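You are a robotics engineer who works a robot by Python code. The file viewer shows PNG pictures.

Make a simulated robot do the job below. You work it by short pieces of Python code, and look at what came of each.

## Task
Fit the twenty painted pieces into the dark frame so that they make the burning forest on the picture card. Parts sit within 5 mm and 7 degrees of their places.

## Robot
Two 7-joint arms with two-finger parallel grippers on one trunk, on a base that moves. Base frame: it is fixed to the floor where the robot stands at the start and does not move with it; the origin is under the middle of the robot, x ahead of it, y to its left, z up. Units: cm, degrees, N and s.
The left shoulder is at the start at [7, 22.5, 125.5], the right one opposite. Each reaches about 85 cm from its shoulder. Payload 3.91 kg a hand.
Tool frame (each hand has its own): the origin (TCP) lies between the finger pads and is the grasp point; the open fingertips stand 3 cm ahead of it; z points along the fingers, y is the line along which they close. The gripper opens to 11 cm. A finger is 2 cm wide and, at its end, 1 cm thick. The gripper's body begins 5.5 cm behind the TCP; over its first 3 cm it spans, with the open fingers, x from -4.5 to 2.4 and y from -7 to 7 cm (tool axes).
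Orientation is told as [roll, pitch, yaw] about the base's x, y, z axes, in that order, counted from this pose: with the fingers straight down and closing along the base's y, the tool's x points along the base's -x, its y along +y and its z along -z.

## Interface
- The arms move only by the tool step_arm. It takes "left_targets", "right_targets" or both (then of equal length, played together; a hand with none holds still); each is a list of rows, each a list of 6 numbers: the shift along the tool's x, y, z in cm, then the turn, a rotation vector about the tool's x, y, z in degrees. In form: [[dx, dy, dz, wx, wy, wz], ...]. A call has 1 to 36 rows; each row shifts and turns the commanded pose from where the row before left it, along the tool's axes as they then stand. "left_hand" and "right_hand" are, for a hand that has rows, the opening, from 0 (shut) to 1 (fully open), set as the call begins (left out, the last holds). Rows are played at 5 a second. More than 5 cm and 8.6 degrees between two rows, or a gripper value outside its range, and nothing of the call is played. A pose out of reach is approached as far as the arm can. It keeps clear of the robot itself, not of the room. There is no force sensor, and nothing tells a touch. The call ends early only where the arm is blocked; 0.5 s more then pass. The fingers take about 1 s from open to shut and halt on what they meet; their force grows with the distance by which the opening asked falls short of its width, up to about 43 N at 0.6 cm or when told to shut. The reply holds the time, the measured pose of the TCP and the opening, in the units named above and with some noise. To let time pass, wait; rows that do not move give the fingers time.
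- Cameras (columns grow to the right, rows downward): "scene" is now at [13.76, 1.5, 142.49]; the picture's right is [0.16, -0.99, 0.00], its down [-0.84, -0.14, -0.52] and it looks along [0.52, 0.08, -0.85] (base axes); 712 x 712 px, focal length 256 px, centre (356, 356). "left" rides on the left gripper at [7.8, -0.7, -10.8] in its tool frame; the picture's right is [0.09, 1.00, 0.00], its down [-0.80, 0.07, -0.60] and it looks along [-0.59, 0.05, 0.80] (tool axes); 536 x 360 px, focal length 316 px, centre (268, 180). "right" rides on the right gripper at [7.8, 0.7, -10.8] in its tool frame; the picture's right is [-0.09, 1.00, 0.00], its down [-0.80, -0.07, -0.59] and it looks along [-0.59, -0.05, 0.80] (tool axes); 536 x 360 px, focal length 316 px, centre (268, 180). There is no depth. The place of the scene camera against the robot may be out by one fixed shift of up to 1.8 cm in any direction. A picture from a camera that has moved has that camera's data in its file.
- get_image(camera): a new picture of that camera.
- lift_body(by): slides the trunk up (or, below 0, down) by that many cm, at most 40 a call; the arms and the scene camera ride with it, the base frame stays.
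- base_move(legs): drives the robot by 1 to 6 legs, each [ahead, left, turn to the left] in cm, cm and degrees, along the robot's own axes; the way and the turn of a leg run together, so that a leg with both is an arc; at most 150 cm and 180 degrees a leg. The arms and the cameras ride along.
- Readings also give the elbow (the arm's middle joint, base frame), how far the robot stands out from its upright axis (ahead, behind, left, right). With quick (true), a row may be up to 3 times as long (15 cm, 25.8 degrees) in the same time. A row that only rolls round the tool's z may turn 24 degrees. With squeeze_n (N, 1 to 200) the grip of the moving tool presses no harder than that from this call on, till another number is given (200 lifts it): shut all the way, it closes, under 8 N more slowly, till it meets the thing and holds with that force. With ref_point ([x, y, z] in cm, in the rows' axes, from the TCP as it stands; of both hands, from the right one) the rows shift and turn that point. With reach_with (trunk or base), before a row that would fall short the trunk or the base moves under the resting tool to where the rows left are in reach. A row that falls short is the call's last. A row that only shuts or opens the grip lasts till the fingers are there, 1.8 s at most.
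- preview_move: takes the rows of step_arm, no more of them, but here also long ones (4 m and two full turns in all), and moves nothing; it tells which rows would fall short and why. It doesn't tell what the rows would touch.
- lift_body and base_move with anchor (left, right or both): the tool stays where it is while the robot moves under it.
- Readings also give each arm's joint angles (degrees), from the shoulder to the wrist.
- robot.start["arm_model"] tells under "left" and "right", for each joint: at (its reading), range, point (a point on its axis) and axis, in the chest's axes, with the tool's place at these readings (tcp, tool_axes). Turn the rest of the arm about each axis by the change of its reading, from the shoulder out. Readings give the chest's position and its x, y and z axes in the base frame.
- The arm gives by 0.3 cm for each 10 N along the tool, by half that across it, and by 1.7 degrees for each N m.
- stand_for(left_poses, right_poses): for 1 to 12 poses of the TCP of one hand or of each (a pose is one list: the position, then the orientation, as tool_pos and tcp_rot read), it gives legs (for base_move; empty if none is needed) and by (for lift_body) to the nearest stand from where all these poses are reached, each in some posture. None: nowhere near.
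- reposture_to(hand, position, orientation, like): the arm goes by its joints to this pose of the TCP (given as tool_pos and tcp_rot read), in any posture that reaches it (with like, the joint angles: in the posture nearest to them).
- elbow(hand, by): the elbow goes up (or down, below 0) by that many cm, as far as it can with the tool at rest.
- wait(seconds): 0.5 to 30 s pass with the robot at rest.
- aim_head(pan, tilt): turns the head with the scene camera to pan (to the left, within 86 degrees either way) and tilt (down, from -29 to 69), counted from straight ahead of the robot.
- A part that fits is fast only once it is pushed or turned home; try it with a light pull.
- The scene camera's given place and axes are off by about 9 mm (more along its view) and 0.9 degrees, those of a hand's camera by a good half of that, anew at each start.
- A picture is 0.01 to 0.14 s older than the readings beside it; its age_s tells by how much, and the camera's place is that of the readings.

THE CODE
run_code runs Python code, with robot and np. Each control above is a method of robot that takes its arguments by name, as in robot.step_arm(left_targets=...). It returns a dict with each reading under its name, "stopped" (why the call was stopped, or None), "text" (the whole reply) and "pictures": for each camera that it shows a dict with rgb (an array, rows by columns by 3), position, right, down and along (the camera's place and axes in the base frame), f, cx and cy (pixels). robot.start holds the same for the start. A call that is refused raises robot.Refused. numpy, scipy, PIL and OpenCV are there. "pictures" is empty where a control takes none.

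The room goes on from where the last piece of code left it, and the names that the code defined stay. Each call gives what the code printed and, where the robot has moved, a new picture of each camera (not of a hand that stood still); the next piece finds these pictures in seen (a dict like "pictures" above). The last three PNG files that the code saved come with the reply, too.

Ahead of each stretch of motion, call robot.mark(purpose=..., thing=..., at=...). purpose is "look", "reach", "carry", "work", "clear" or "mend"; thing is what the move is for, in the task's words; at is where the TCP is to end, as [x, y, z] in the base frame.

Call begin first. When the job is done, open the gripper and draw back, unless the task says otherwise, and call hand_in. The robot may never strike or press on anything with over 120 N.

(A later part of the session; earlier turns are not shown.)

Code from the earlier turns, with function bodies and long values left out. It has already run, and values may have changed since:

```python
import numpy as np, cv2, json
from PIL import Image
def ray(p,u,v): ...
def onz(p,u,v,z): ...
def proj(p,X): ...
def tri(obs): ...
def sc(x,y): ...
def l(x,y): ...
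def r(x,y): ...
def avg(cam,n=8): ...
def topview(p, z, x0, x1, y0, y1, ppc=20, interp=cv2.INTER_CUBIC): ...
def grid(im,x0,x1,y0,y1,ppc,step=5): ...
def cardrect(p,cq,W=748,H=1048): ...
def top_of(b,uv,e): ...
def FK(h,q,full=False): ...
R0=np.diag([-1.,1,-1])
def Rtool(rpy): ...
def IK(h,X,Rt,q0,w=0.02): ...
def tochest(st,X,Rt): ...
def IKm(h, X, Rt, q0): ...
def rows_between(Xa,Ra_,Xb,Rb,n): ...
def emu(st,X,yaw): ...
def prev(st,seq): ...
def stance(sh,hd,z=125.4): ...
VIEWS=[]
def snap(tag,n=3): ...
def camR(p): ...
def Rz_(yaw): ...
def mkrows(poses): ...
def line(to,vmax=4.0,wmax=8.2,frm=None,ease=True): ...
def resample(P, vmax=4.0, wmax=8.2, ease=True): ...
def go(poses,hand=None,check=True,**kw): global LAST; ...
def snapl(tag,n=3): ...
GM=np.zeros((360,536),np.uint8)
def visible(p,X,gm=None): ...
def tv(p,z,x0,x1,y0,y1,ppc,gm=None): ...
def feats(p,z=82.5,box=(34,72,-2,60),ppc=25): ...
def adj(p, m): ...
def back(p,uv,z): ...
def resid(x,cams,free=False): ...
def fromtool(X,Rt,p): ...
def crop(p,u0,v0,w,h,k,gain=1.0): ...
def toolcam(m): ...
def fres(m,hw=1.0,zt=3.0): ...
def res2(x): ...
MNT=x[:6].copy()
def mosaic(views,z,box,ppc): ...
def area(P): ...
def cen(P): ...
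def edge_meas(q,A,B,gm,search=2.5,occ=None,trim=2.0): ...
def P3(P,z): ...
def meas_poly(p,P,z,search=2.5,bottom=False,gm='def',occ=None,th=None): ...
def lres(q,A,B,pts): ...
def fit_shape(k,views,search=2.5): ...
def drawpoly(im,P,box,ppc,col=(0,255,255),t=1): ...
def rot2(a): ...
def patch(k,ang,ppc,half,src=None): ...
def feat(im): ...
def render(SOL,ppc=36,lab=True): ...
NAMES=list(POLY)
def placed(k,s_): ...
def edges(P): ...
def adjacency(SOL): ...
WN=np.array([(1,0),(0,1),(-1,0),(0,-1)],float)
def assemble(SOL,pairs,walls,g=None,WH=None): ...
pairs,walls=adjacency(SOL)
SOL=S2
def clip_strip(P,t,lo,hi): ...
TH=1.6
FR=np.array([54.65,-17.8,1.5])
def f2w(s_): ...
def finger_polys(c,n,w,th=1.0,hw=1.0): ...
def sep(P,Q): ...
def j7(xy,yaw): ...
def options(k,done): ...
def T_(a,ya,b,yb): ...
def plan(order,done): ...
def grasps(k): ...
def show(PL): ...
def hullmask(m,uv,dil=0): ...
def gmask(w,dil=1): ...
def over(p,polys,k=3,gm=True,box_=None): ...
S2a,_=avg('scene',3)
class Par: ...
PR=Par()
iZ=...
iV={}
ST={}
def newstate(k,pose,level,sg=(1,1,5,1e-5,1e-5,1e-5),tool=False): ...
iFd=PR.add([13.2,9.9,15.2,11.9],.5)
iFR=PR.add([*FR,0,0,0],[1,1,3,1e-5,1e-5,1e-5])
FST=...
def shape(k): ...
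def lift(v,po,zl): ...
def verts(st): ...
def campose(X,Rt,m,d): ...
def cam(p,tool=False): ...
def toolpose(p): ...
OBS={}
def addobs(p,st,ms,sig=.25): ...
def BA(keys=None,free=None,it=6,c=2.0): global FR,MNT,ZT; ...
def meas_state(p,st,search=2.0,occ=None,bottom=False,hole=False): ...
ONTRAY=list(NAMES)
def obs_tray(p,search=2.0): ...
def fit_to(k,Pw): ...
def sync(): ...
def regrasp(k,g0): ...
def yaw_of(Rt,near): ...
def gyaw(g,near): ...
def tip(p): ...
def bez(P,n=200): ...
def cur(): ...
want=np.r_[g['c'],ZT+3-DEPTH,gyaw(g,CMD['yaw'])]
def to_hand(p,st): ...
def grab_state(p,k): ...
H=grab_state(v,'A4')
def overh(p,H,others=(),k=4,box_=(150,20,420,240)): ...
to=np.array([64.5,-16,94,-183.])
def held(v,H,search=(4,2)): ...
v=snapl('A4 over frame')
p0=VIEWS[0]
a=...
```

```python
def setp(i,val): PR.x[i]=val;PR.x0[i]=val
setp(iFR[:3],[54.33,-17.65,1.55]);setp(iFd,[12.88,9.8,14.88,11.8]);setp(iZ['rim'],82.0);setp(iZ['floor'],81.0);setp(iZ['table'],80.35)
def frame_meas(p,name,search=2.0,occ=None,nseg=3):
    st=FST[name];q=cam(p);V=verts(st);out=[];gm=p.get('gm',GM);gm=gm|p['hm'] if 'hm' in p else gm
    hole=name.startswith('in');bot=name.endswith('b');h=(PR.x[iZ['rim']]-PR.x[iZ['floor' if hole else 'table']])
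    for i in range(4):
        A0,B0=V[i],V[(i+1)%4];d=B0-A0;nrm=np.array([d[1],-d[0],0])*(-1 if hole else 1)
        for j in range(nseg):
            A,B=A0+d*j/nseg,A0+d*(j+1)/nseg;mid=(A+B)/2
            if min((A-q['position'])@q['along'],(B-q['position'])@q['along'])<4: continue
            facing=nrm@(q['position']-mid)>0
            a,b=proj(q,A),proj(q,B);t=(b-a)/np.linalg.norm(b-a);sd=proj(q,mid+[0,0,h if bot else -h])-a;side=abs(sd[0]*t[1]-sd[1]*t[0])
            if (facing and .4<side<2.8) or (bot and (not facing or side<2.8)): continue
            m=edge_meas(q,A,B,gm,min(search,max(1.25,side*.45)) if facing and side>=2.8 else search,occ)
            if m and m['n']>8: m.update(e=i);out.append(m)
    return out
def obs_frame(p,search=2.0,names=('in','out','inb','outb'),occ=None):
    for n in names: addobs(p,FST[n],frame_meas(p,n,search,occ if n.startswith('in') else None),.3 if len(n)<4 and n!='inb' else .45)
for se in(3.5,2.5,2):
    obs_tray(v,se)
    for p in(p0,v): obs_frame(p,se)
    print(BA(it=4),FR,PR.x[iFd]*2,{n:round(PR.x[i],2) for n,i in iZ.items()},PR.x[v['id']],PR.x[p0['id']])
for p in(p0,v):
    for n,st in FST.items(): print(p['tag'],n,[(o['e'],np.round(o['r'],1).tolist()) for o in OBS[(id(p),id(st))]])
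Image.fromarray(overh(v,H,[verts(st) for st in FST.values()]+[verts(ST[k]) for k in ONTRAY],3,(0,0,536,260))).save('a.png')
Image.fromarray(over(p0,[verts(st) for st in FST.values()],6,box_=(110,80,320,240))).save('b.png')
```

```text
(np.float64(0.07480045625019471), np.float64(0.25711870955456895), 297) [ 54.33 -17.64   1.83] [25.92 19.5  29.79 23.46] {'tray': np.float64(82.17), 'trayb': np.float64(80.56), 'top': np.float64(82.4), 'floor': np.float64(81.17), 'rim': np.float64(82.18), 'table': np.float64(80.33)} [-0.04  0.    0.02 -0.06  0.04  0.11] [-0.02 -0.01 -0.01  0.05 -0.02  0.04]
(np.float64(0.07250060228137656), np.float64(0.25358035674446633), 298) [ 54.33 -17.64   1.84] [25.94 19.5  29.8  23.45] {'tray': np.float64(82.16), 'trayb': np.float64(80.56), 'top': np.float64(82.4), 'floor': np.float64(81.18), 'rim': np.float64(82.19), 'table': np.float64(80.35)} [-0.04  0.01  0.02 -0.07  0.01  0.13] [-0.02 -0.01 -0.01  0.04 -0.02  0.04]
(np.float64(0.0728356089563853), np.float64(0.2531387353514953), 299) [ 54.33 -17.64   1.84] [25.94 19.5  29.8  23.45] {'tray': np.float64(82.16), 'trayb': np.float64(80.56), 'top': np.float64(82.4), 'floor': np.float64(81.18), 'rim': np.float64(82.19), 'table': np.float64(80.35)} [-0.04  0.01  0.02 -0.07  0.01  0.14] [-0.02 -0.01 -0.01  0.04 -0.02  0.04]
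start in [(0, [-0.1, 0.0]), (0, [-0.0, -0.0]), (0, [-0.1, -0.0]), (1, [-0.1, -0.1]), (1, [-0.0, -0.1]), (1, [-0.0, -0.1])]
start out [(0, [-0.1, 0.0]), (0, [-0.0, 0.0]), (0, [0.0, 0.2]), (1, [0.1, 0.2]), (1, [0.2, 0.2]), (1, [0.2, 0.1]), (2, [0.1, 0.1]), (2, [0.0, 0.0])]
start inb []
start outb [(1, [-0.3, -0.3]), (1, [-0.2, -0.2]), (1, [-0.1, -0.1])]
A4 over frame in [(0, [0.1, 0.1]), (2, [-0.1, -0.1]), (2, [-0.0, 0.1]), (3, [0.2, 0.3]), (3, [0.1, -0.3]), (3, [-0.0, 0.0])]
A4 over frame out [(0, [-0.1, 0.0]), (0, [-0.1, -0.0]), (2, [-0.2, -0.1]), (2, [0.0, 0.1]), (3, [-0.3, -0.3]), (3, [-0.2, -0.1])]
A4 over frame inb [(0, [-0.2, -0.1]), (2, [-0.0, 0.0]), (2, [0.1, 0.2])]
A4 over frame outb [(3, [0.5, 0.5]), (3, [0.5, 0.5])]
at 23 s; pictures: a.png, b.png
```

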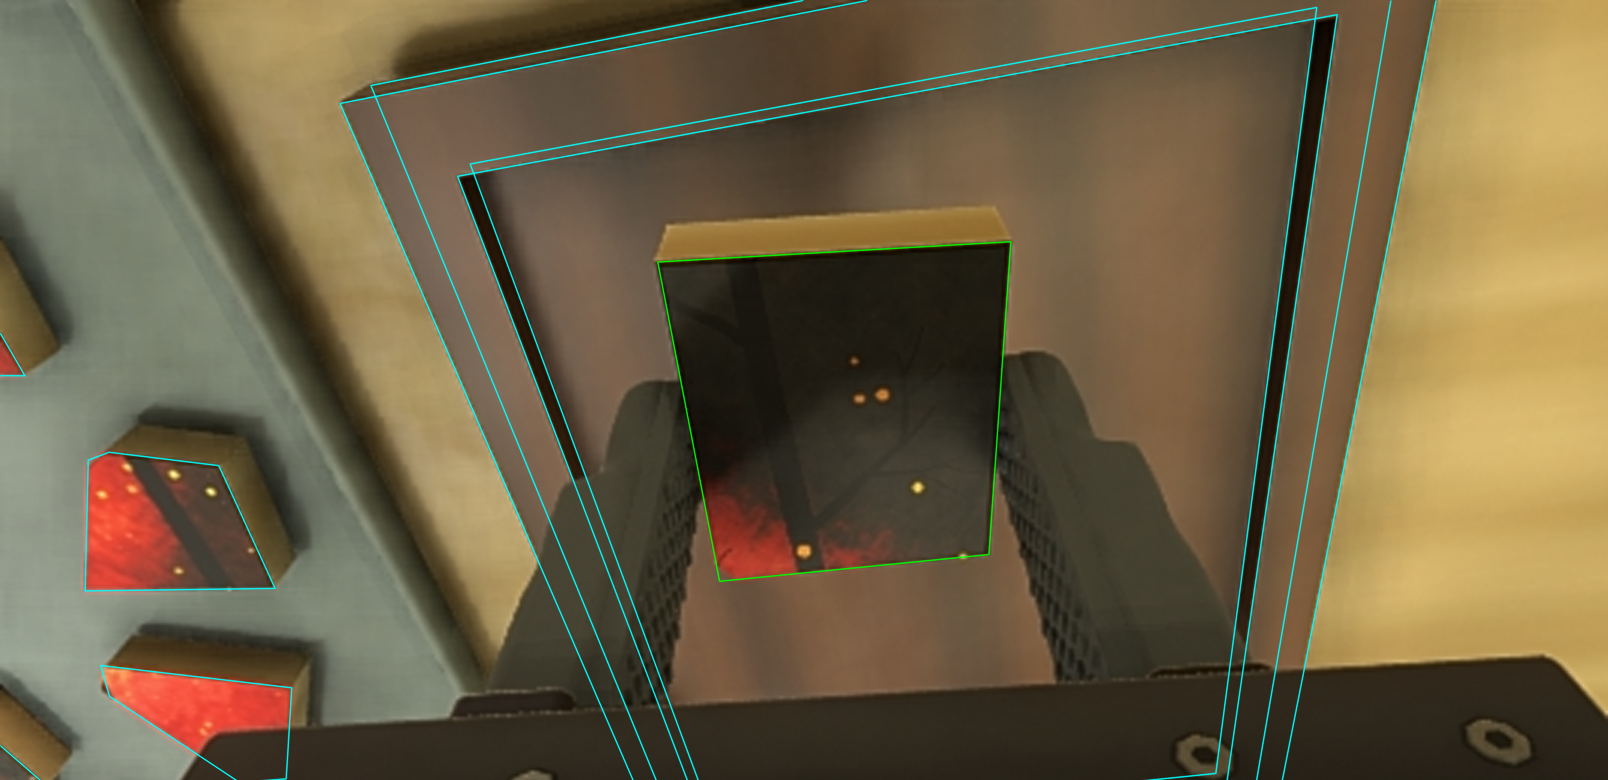

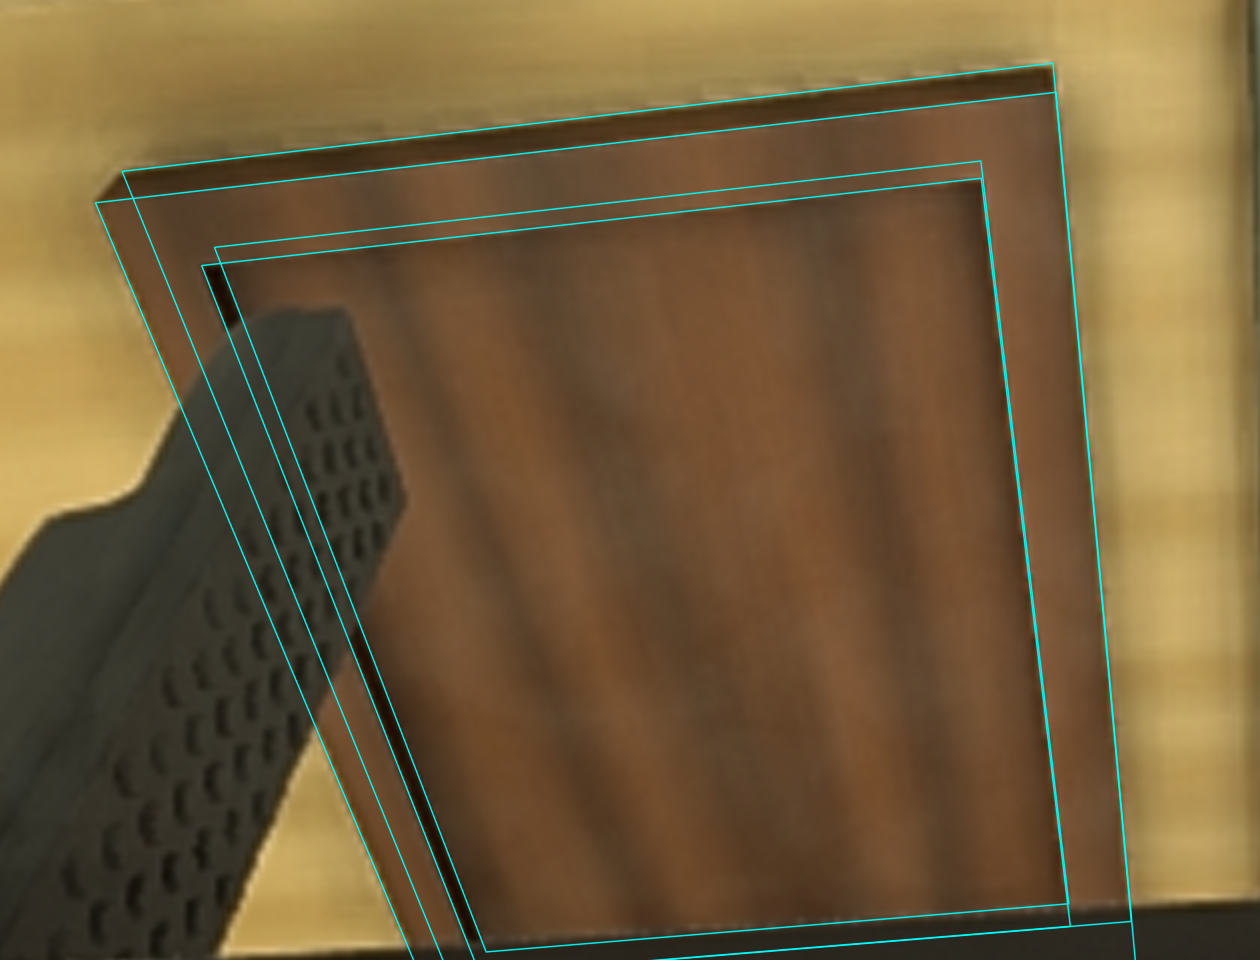

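```python
def placed(k,s_): return shape(k)@rot2(s_[2]).T+s_[:2]
FH,FW=25.6,19.1
def redo_assembly():
    global SOL,pairs,walls,WH0
    SOL,whg,o=assemble(SOL,pairs,walls,0.0);WH0=whg[:2]
    return WH0,np.sqrt(np.mean(o.fun[:2*len(pairs)]**2))
def adjacency(SOL,H_=25.56,W_=19.08):
    E_={k:edges(placed(k,SOL[k])) for k in NAMES};pairs=[];walls=[]
    for a in NAMES:
        for i in range(len(iV[a])):
            m,n,Ln=[e[i] for e in E_[a]]
            w=[w for w in range(4) if n@WN[w]>.97 and abs(m@WN[w]-(H_,W_)[w%2]/2)<.6]
            if w: walls.append((a,i,w[0]));continue
            c=sorted((np.linalg.norm(E_[b][0][j]-m),b,j) for b in NAMES if b!=a for j in range(len(iV[b])) if E_[b][1][j]@n<-.9)
            if c and c[0][0]<.8:
                if a<c[0][1]: pairs.append((a,i,c[0][1],c[0][2]))
            else: print('unmatched',a,i,round(Ln,2))
    return pairs,walls
print(redo_assembly());pairs,walls=adjacency(SOL);print(len(pairs),redo_assembly())
ORDER=['A4','D2','C4','B3','E','B1','D3','D5','B2','C1','C3','A5','A3','A1','D4','C2','B5','C5','A2','B4']
def wallgap(P):
    L_=(P-FR[:2])@rot2(FR[2]);h=PR.x[iFd[:2]]
    return np.array([h[w%2]-(L_@WN[w]).max() for w in range(4)])
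def packed(k,g=.0):
    h=PR.x[iFd[:2]];s_=SOL[k].copy();s_[:2]+=[h[0]-WH0[0]/2,-(h[1]-WH0[1]/2)];return f2w(s_)
def escape(k,po,obst,r=.35):
    best=(-9,None)
    for rr in(r,r*.8,r*.6):
        for a in np.radians(np.arange(0,360,7.5)):
            d=rr*np.array([np.cos(a),np.sin(a)]);P=placed(k,po+np.r_[d,0])
            c=min([sep(P,Q) for Q in obst]+list(wallgap(P)))
            if c>best[0]+1e-3: best=(c,d)
    return best
for i,k in enumerate(ORDER):
    po=packed(k);ob=[placed(o,packed(o)) for o in ORDER[:i] if np.linalg.norm(SOL[o][:2]-SOL[k][:2])<9]
    c,d=escape(k,po,ob);print(k,round(c,2),d,po)
```

```text
(array([25.55, 19.  ]), np.float64(0.027439371527409363))
unmatched B5 3 0.75
unmatched C1 2 0.59
unmatched C5 4 1.51
unmatched E 4 0.63
35 (array([25.54, 19.  ]), np.float64(0.028818615440100732))
A4 0.24 [-0.25  0.25] [ 64.62 -24.58  86.51]
D2 0.19 [-0.25  0.25] [ 64.32 -19.72   8.76]
C4 0.2 [-0.21  0.28] [ 64.64 -15.28  84.82]
B3 0.23 [-0.25  0.25] [ 64.45 -10.73  84.32]
E 0.22 [-0.25  0.25] [ 59.04 -25.13 103.86]
B1 0.01 [-0.35  0.05] [  59.15  -20.37 -142.77]
D3 0.03 [-0.32  0.13] [  59.57  -15.49 -177.93]
D5 0.22 [-0.25  0.25] [ 59.16 -10.65  93.77]
B2 0.25 [-0.21  0.28] [ 53.89 -24.78  88.77]
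C1 0.12 [-0.17  0.3 ] [ 54.56 -20.37   7.77]
C3 0.07 [-0.25  0.25] [  54.19  -16.   -177.64]
A5 0.23 [-0.25  0.25] [  53.95  -10.66 -171.78]
A3 0.21 [-0.28  0.21] [ 49.51 -25.85 177.22]
A1 0.16 [-0.34  0.09] [ 49.29 -21.2   -3.46]
D4 0.13 [-0.3   0.17] [  49.38  -15.63 -174.69]
C2 0.16 [-0.28  0.21] [ 49.27 -11.28  98.67]
B5 -0.02 [-0.35  0.  ] [ 44.11 -25.25   8.63]
C5 -0.2 [-0.17 -0.13] [ 45.03 -20.58   3.6 ]
A2 0.12 [-0.27  0.07] [ 43.85 -16.47 -91.52]
B4 0.19 [-0.17  0.3 ] [ 44.38 -11.42  86.49]
at 23 s; pictures: none, as the robot has not moved
```

```python
def overlaps():
    out=[]
    for i,a in enumerate(NAMES):
        for b in NAMES[:i]:
            d=sep(placed(a,SOL[a]),placed(b,SOL[b]))
            if d<-.05: out.append((a,b,round(d,2)))
    return out
print(overlaps())
def drawsol(SOL,ppc=48):
    im=np.full((int(28*ppc),int(21*ppc),3),255,np.uint8)
    for j,k in enumerate(NAMES):
        P=placed(k,SOL[k]);col=tuple(int(c) for c in np.random.RandomState(j).randint(0,200,3))
        drawpoly(im,P,(-14,14,-10.5,10.5),ppc,col);cv2.putText(im,k,(int((10.5-SOL[k][1])*ppc)-14,int((14-SOL[k][0])*ppc)),0,.6,col,2)
        for e,(m,n,Ln) in enumerate(zip(*edges(P))):
            cnt=sum(o['k']==k and o['e']==e for ob in OBS.values() for o in ob);w_=m-.4*n
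            cv2.putText(im,'e%d:%d'%(e,cnt),(int((10.5-w_[1])*ppc)-16,int((14-w_[0])*ppc)+4),0,.42,col,1)
    return im
Image.fromarray(drawsol(SOL)).save('a.png')
```

```text
[('B1', 'A4', np.float64(-0.32)), ('B2', 'A1', np.float64(-0.16)), ('B5', 'A1', np.float64(-0.34)), ('C3', 'A1', np.float64(-0.07)), ('C3', 'B1', np.float64(-0.24)), ('C5', 'A1', np.float64(-0.2)), ('D2', 'A4', np.float64(-0.07)), ('D3', 'B3', np.float64(-0.26)), ('D3', 'D2', np.float64(-0.08)), ('D4', 'A2', np.float64(-0.12)), ('D4', 'B4', np.float64(-0.09)), ('D4', 'C3', np.float64(-0.11)), ('D4', 'C5', np.float64(-0.36)), ('D5', 'C3', np.float64(-0.14)), ('E', 'C1', np.float64(-0.23))]
at 23 s; pictures: a.png
```

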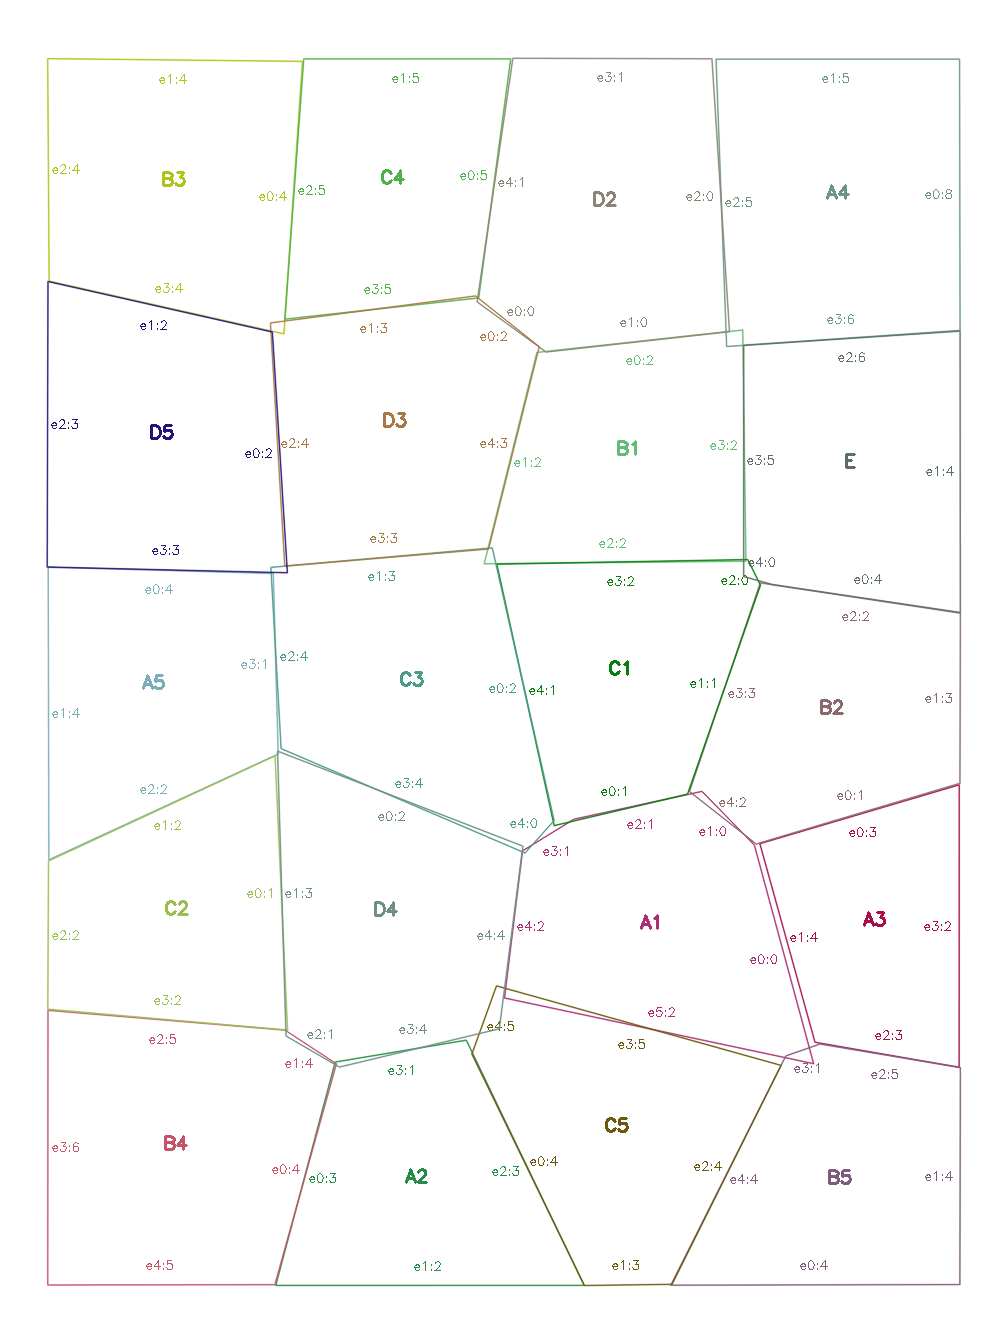

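```python
def cliphalf(P,p,n):
    out=[]
    for a,b in zip(P,np.roll(P,-1,0)):
        da,db=(a-p)@n,(b-p)@n
        if da<=0: out.append(a)
        if da*db<0: out.append(a+(b-a)*da/(da-db))
    return np.array(out)
DIAG=[('B1','A4'),('D3','B3'),('D5','C3'),('C3','B1'),('B5','A1'),('D4','C5'),('E','C1'),('A5','D4'),('C2','C3')]
CUT={}
def chamfers():
    global CUT
    CUT={k:[] for k in NAMES};mated={frozenset((a,b)) for a,_,b,_ in pairs}
    for a,b in DIAG:
        if frozenset((a,b)) in mated: continue
        Pa,Pb=placed(a,SOL[a]),placed(b,SOL[b]);n=SOL[b][:2]-SOL[a][:2];n=n/np.linalg.norm(n)
        if sep(Pa,Pb)>-.02: continue
        p=(Pa[(Pa@n).argmax()]+Pb[(Pb@n).argmin()])/2
        for k,sg in((a,1),(b,-1)): R_=rot2(SOL[k][2]);CUT[k].append((R_.T@(p-sg*n*.03-SOL[k][:2]),R_.T@n*sg))
def solid(k,po):
    P=shape(k)
    for p,n in CUT[k]: P=cliphalf(P,p,n)
    return P@rot2(po[2]).T+po[:2]
chamfers()
setp(iZ['top'],PR.x[iZ['floor']]+1.6)
def pworld(v,H):
    X,Rt=toolpose(v);V=X+(verts(H)@R0)@Rt.T
    return fit_to(H['k'],V[:,:2]),V
def wrap(a): return (a+180)%360-180
def cmd_for(v,H,po,ztop):
    # command that brings the held piece from where it is seen to pose po, its top at ztop
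    now,V=pworld(v,H);da=wrap(po[2]-now[2]);X=toolpose(v)[0]
    Xn=po[:2]+rot2(da)@(X[:2]-now[:2])
    return v['cmd']+np.r_[Xn-X[:2],ztop-V[:,2].mean(),da]
tg=packed('A4');print(tg,wallgap(placed('A4',tg)))
to=cmd_for(v,H,tg+[-.3,.3,0],PR.x[iZ['rim']]+TH+.8);print(to)
robot.mark(purpose='carry',thing='dark top-right corner piece',at=[float(to[0]),float(to[1]),85.3])
a=cur();go(resample(bez([a,to+[0,1.5,3,0],to]),2.8))
v=snapl('A4 above');print(held(v,H),PR.x[H['i']])
for se in(3,2): obs_frame(v,se);r_=BA(it=3)
print(r_,FR,PR.x[iFd]*2,{n:round(PR.x[i],2) for n,i in iZ.items()},PR.x[v['id']],MNT)
now,V=pworld(v,H);print(now,V[:,2],wallgap(V[:,:2]))
Image.fromarray(overh(v,H,[verts(FST[n]) for n in('in','out','inb')],4,(130,0,460,240))).save('a.png')
```

```text
[ 64.62 -24.58  86.51] [ 0.   14.42 19.95 -0.  ]
[  64.36  -24.32   87.18 -176.56]
t 24.7 pos [64.35, -24.51, 87.13] rot [-0.2, -0.1, -176.7] err [-0.01 -0.19 -0.05] w 4.92 q [81.2, 69.8, -126.1, 30.0, -61.0, 35.5, -100.8] chest z 125.56
(np.float64(0.1400207096829007), np.float64(0.21736073131267658), 4) [ -0.12  -0.05 -96.65  -2.58   0.25   0.12]
(np.float64(0.07497480836570158), np.float64(0.2662376936084144), 320) [ 54.35 -17.68   1.85] [25.95 19.53 29.82 23.49] {'tray': np.float64(82.15), 'trayb': np.float64(80.56), 'top': np.float64(82.78), 'floor': np.float64(81.2), 'rim': np.float64(82.18), 'table': np.float64(80.3)} [-0.04  0.05 -0.03  0.02  0.04  0.04] [-0.58 -0.09 -0.08 -0.31 -0.2  -0.23]
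[ 64.43 -24.42  86.46] [84.55 84.54 84.57 84.57] [ 0.21 14.22 19.75  0.22]
at 25 s; pictures: scene, right, a.png
```

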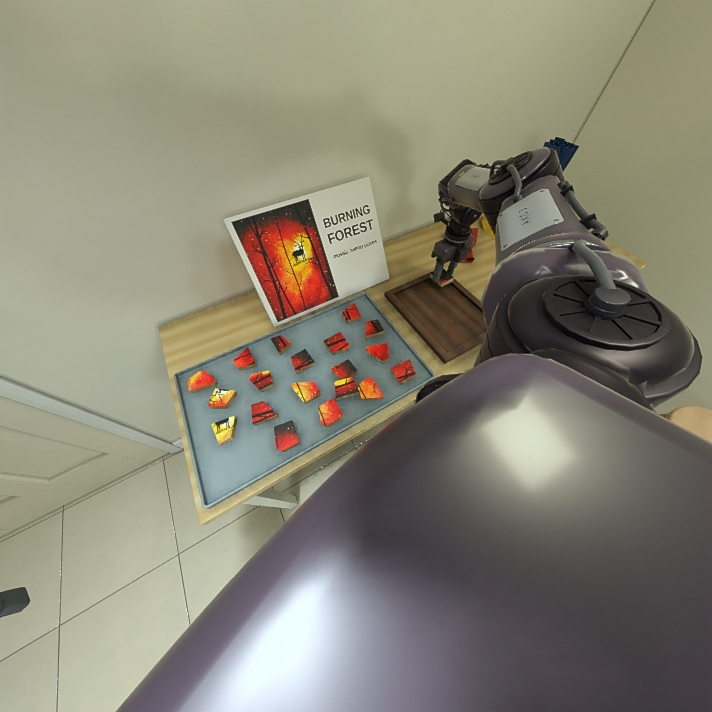

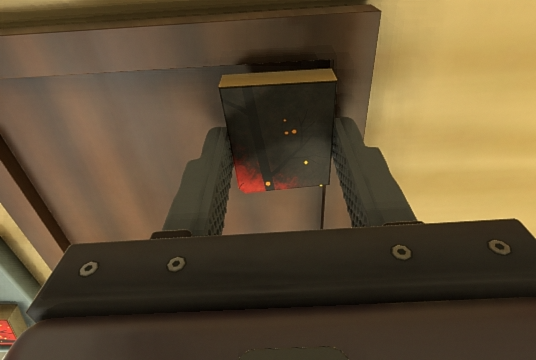

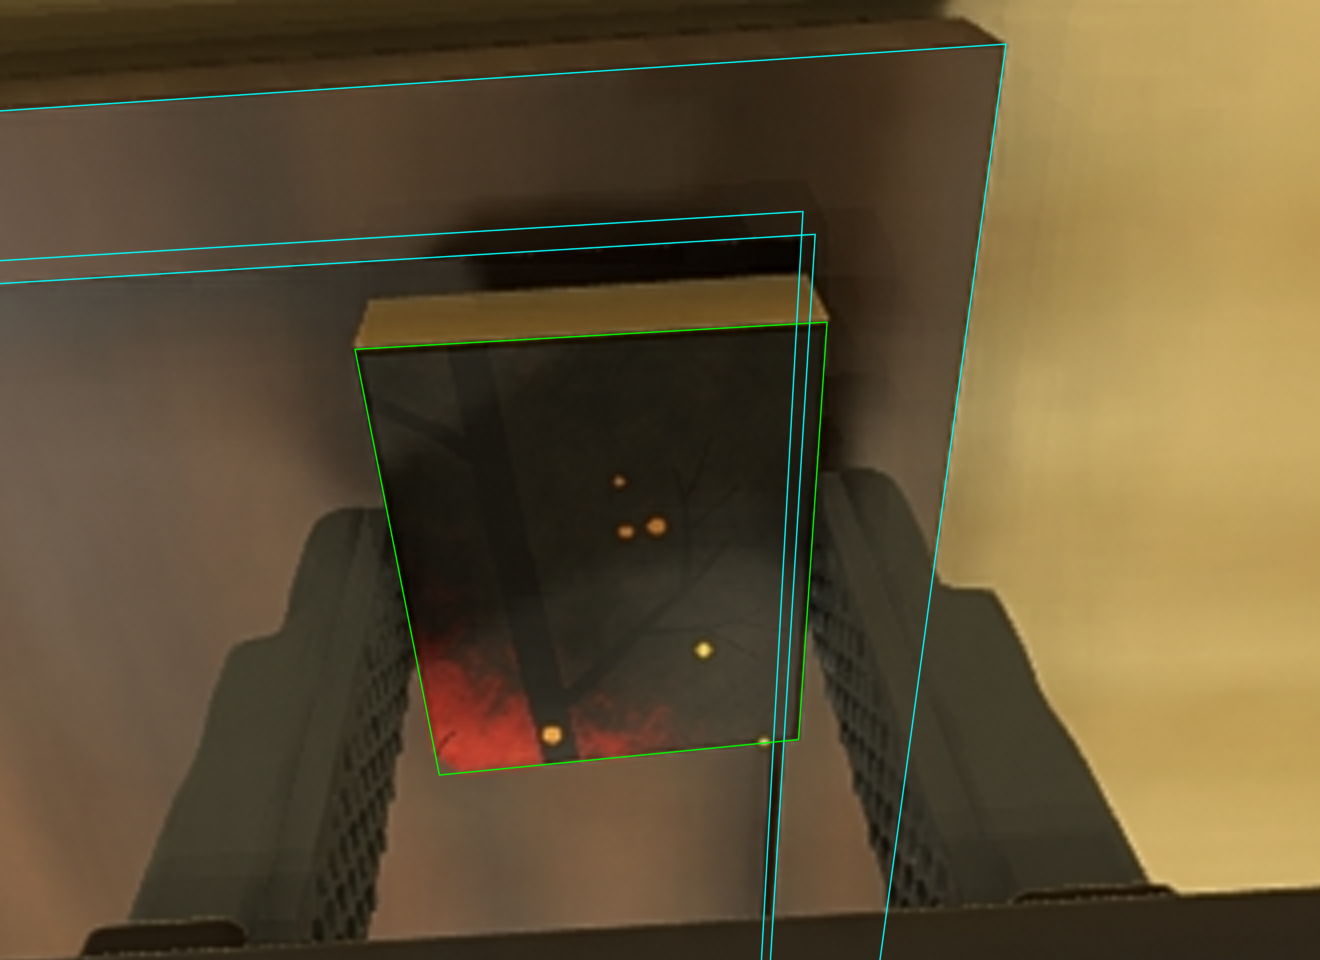

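```python
def look(tag,H,ba=3):
    v=snapl(tag,2);held(v,H,(2.5,2))
    for se in(3,2): obs_frame(v,se);r_=BA(it=ba)
    now,V=pworld(v,H);print(tag,'piece',now,'top',V[:,2].mean().round(2),'walls',wallgap(V[:,:2]),'d',PR.x[v['id']],'hand',PR.x[H['i']])
    return v
tg=packed('A4');ZF=PR.x[iZ['floor']]
to=cmd_for(v,H,tg+[-.24,.24,0],ZF+TH+.12);print(to-cur())
go(line(to,.8))
v=look('A4 low',H)
Image.fromarray(overh(v,H,[verts(FST[n]) for n in('in','out','inb')],4,(130,0,460,240))).save('a.png')
```

```text
[-0.02  0.03 -1.64  0.06]
t 25.8 pos [64.22, -24.54, 85.62] rot [-0.1, -0.1, -176.7] err [-0.12 -0.25  0.08] w 4.92 q [76.8, 68.2, -125.6, 28.3, -57.4, 37.8, -98.4] chest z 125.6
A4 low piece [ 64.4  -24.45  86.36] top 83.03 walls [ 0.22 14.23 19.76  0.21] d [ 0.05  0.05 -0.06 -0.04 -0.01 -0.06] hand [ -0.13  -0.03 -96.88  -2.53  -0.16  -0.04]
at 26 s; pictures: scene, right, a.png
```

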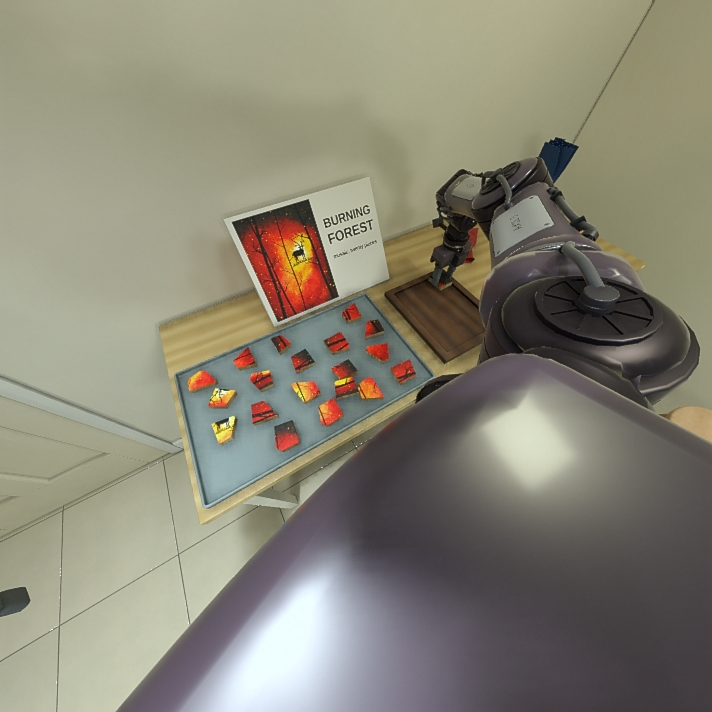

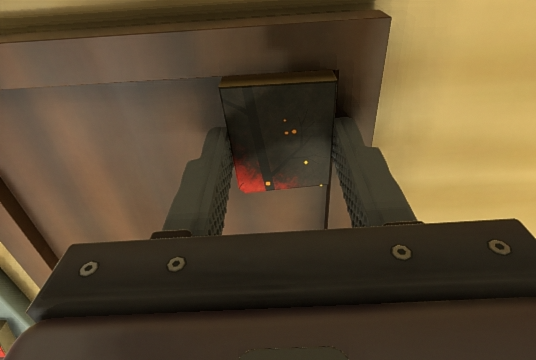

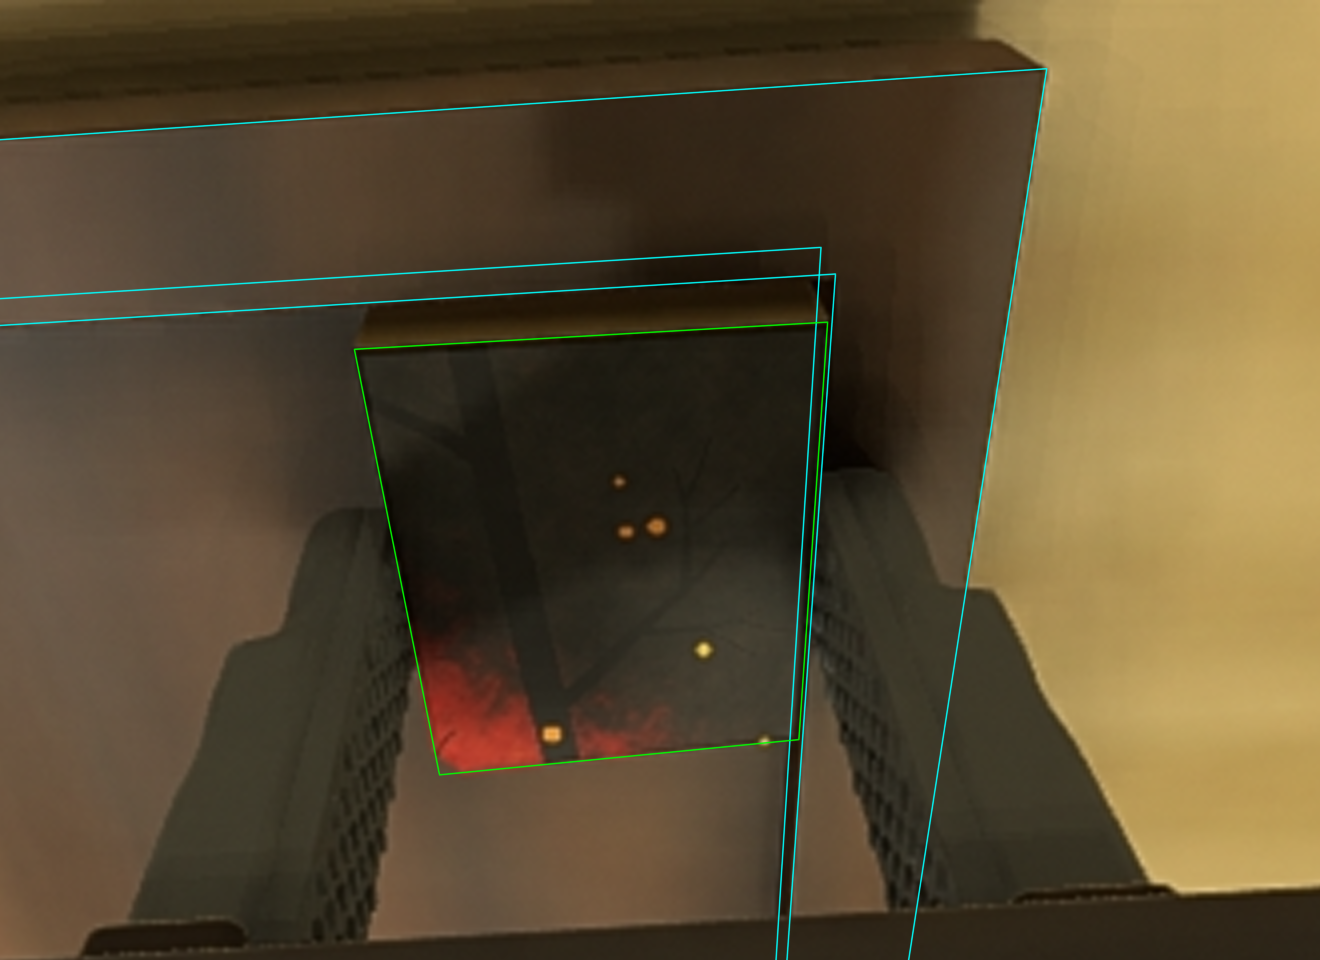

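```python
tg=packed('A4');ZF=PR.x[iZ['floor']]
to=cmd_for(v,H,tg,ZF+TH+.05);print(to-cur())
robot.mark(purpose='work',thing='dark top-right corner piece',at=[float(a) for a in to[:3]])
go(line(to,.2))
v=look('A4 slid',H)
Image.fromarray(overh(v,H,[verts(FST[n]) for n in('in','out','inb')],4,(130,0,460,240))).save('a.png')
```

```text
[ 0.24 -0.19 -0.14  0.13]
t 26.2 pos [64.34, -24.62, 85.58] rot [0.1, -0.2, -176.4] err [-0.24 -0.14  0.18] w 4.92 q [76.2, 67.2, -126.4, 26.8, -57.0, 39.1, -98.5] chest z 125.6
A4 slid piece [ 64.51 -24.54  86.75] top 83.02 walls [ 0.09 14.29 19.87  0.11] d [ 0.05  0.05 -0.02  0.05  0.    0.01] hand [ -0.13  -0.03 -96.86  -2.53  -0.15  -0.  ]
at 26 s; pictures: scene, a.png
```

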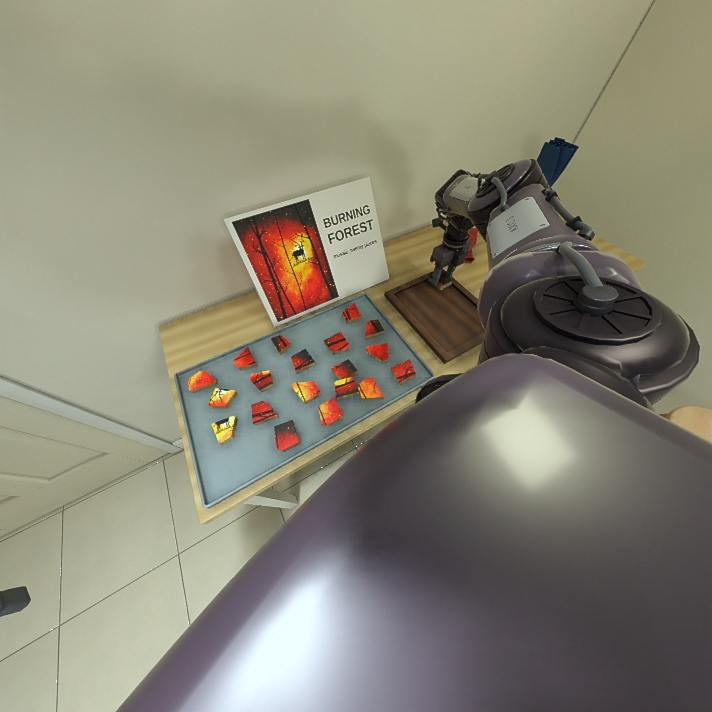

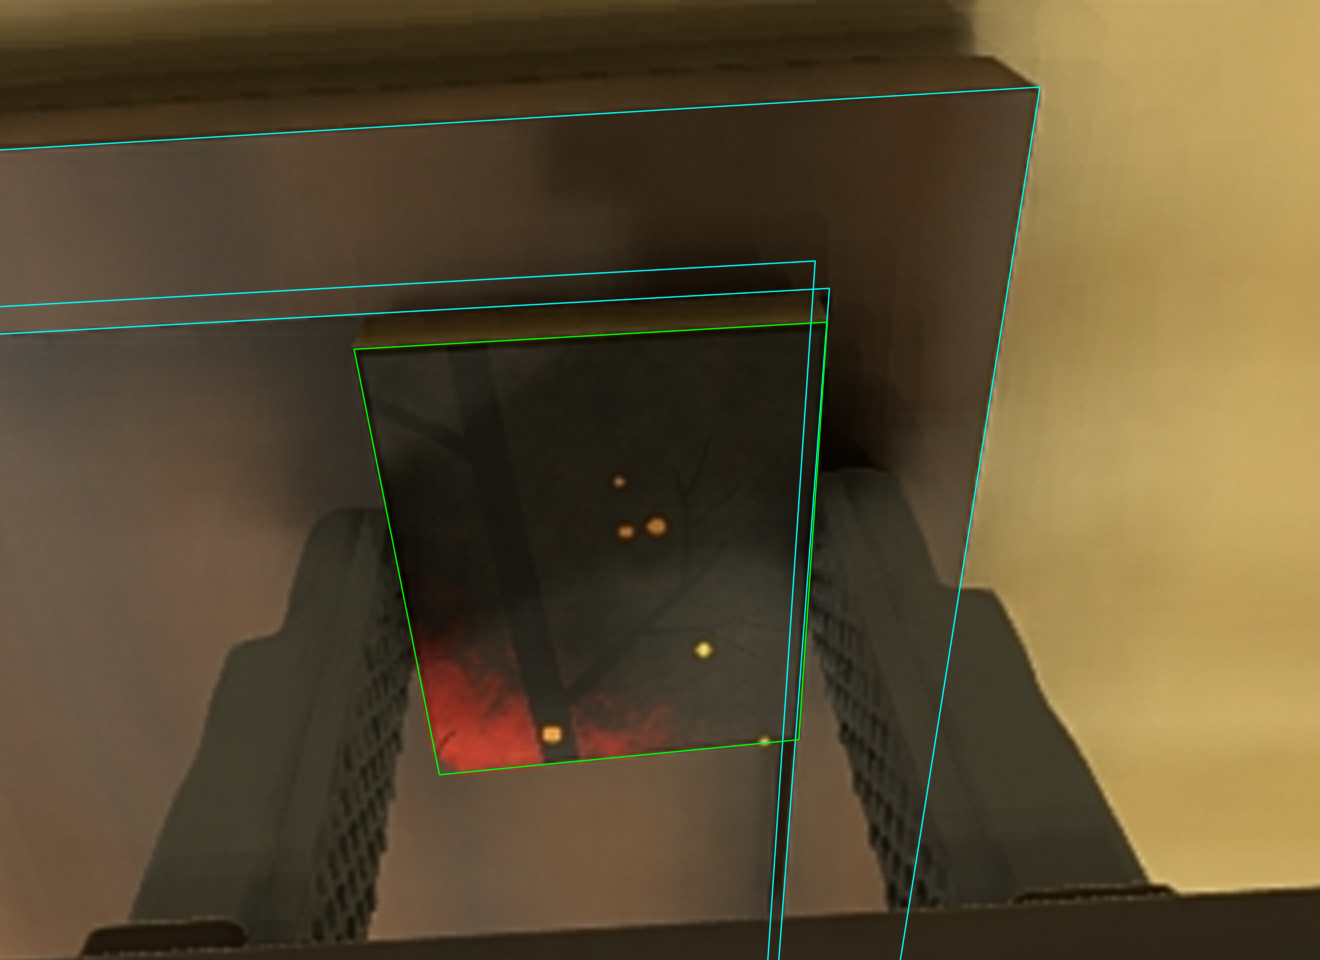

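```python
to=cmd_for(v,H,tg,ZF+TH+.03);print(to-cur())
go(line(to,.3))
v=look('A4 slid2',H)
Image.fromarray(overh(v,H,[verts(FST[n]) for n in('in','out','inb')],4,(130,0,460,240))).save('a.png')
```

```text
[ 0.13 -0.11 -0.16 -0.27]
t 26.7 pos [64.46, -24.71, 85.61] rot [-0.2, -0.1, -176.4] err [-0.25 -0.12  0.37] w 4.92 q [74.7, 65.8, -127.6, 24.3, -56.0, 41.9, -97.9] chest z 125.61
A4 slid2 piece [ 64.56 -24.62  86.76] top 83.02 walls [ 0.04 14.36 19.93  0.03] d [-0.02  0.04 -0.05 -0.03  0.02  0.02] hand [ -0.13  -0.03 -96.86  -2.53  -0.15   0.03]
at 27 s; pictures: scene, a.png
```

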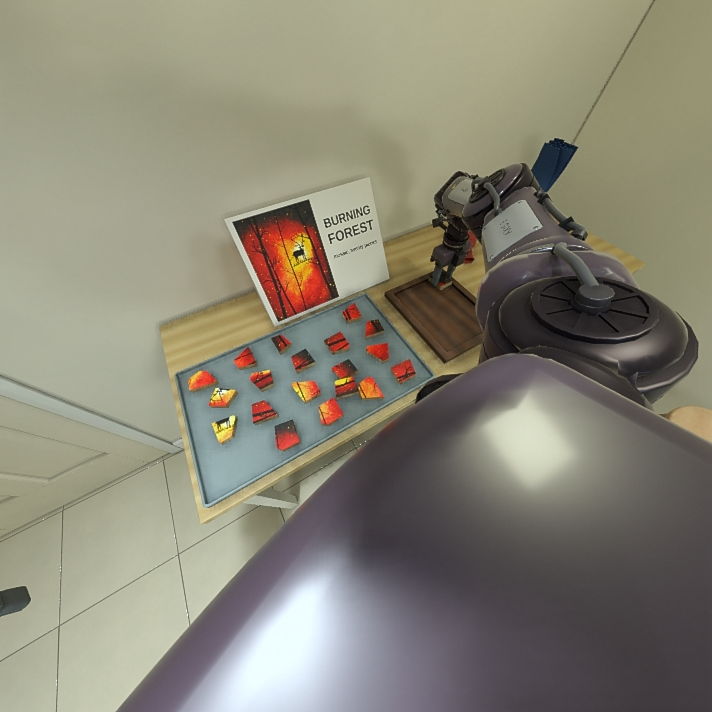

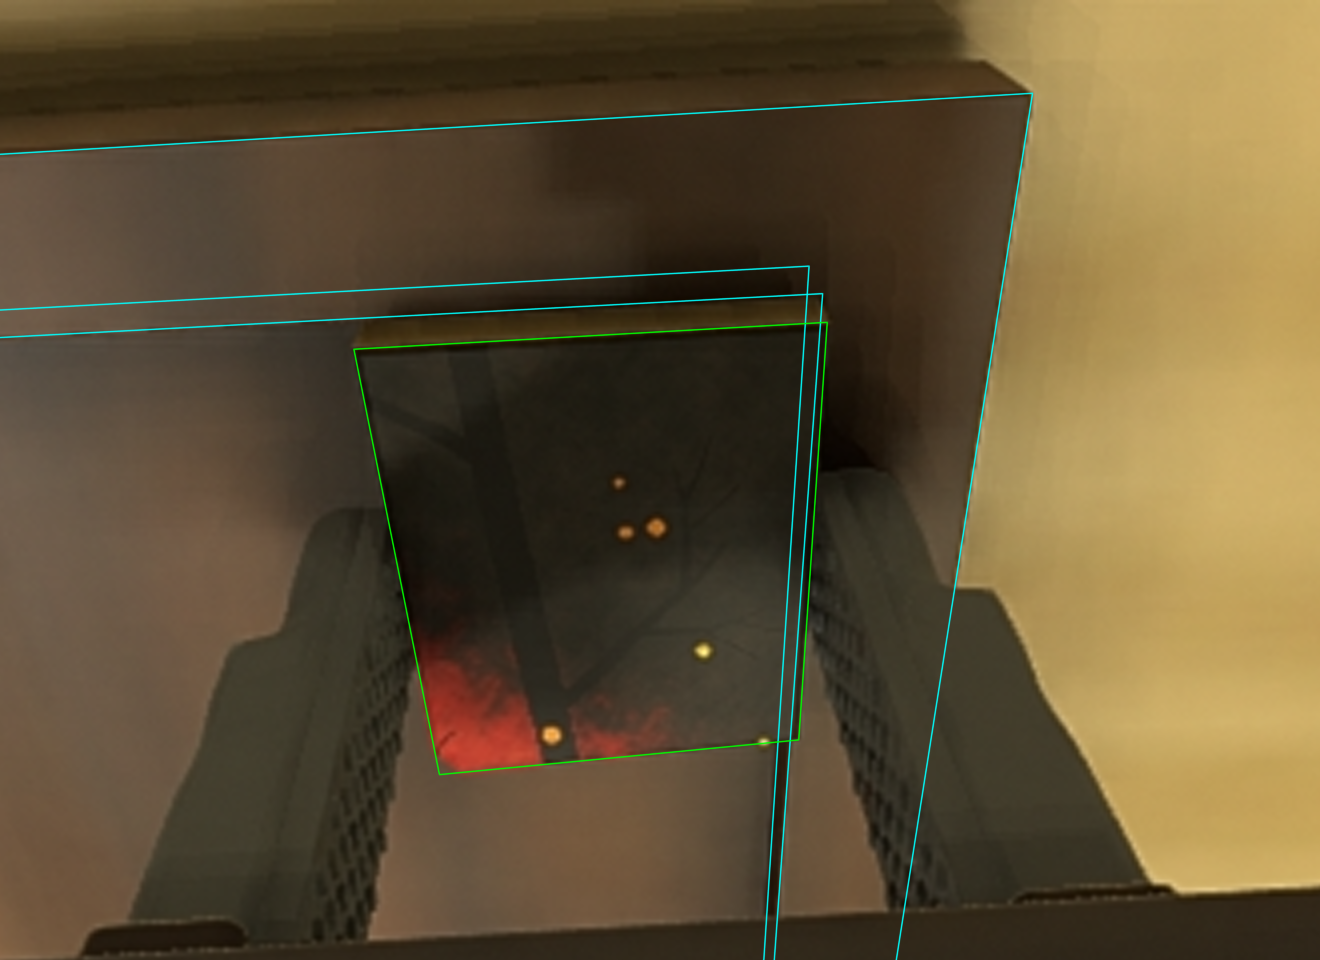

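```python
setp(iZ['top'],83.0)
last,_=pworld(v,H)
robot.mark(purpose='clear',thing='dark top-right corner piece',at=[float(a) for a in cur()[:3]+[0,0,.35]])
to=cur()+[0,0,.35,0]
go([to,to,to],hand=(v['w']+1.0)/11,check=False)
v=snapl('A4 freed',2);v['gm']=gmask(v['w'])
INFRAME=['A4'];ST['A4']=newstate('A4',last,'top')
for se in(3,2):
    obs_frame(v,se);addobs(v,ST['A4'],meas_state(v,ST['A4'],se));r_=BA(it=3)
print(r_,FR,PR.x[iFd]*2,{n:round(PR.x[i],2) for n,i in iZ.items()},PR.x[v['id']],MNT)
print(PR.x[ST['A4']['i']],wallgap(verts(ST['A4'])[:,:2]),last)
Image.fromarray(overh(v,None,[verts(FST[n]) for n in('in','out','inb')]+[verts(ST['A4'])],4,(130,0,460,240))).save('a.png')
Image.fromarray(crop(v,200,50,160,180,7,2.0)).save('b.png')
```

```text
t 27.6 pos [64.67, -24.71, 85.46] rot [-0.1, 0.0, -176.7] err [-0.04 -0.12 -0.13] w 5.93 q [75.3, 66.3, -127.1, 25.0, -56.5, 40.8, -97.9] chest z 125.6
(np.float64(0.07526936400633133), np.float64(0.296482061484544), 404) [ 54.32 -17.7    1.79] [25.97 19.54 29.84 23.49] {'tray': np.float64(82.16), 'trayb': np.float64(80.56), 'top': np.float64(83.0), 'floor': np.float64(81.26), 'rim': np.float64(82.23), 'table': np.float64(80.37)} [-0.02  0.   -0.   -0.    0.02  0.02] [-0.59 -0.1  -0.09 -0.34 -0.2  -0.2 ]
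[ 64.57 -24.56  86.44   0.     0.     0.  ] [ 0.04 14.31 19.95  0.12] [ 64.56 -24.62  86.76]
at 28 s; pictures: scene, right, a.png, b.png
```

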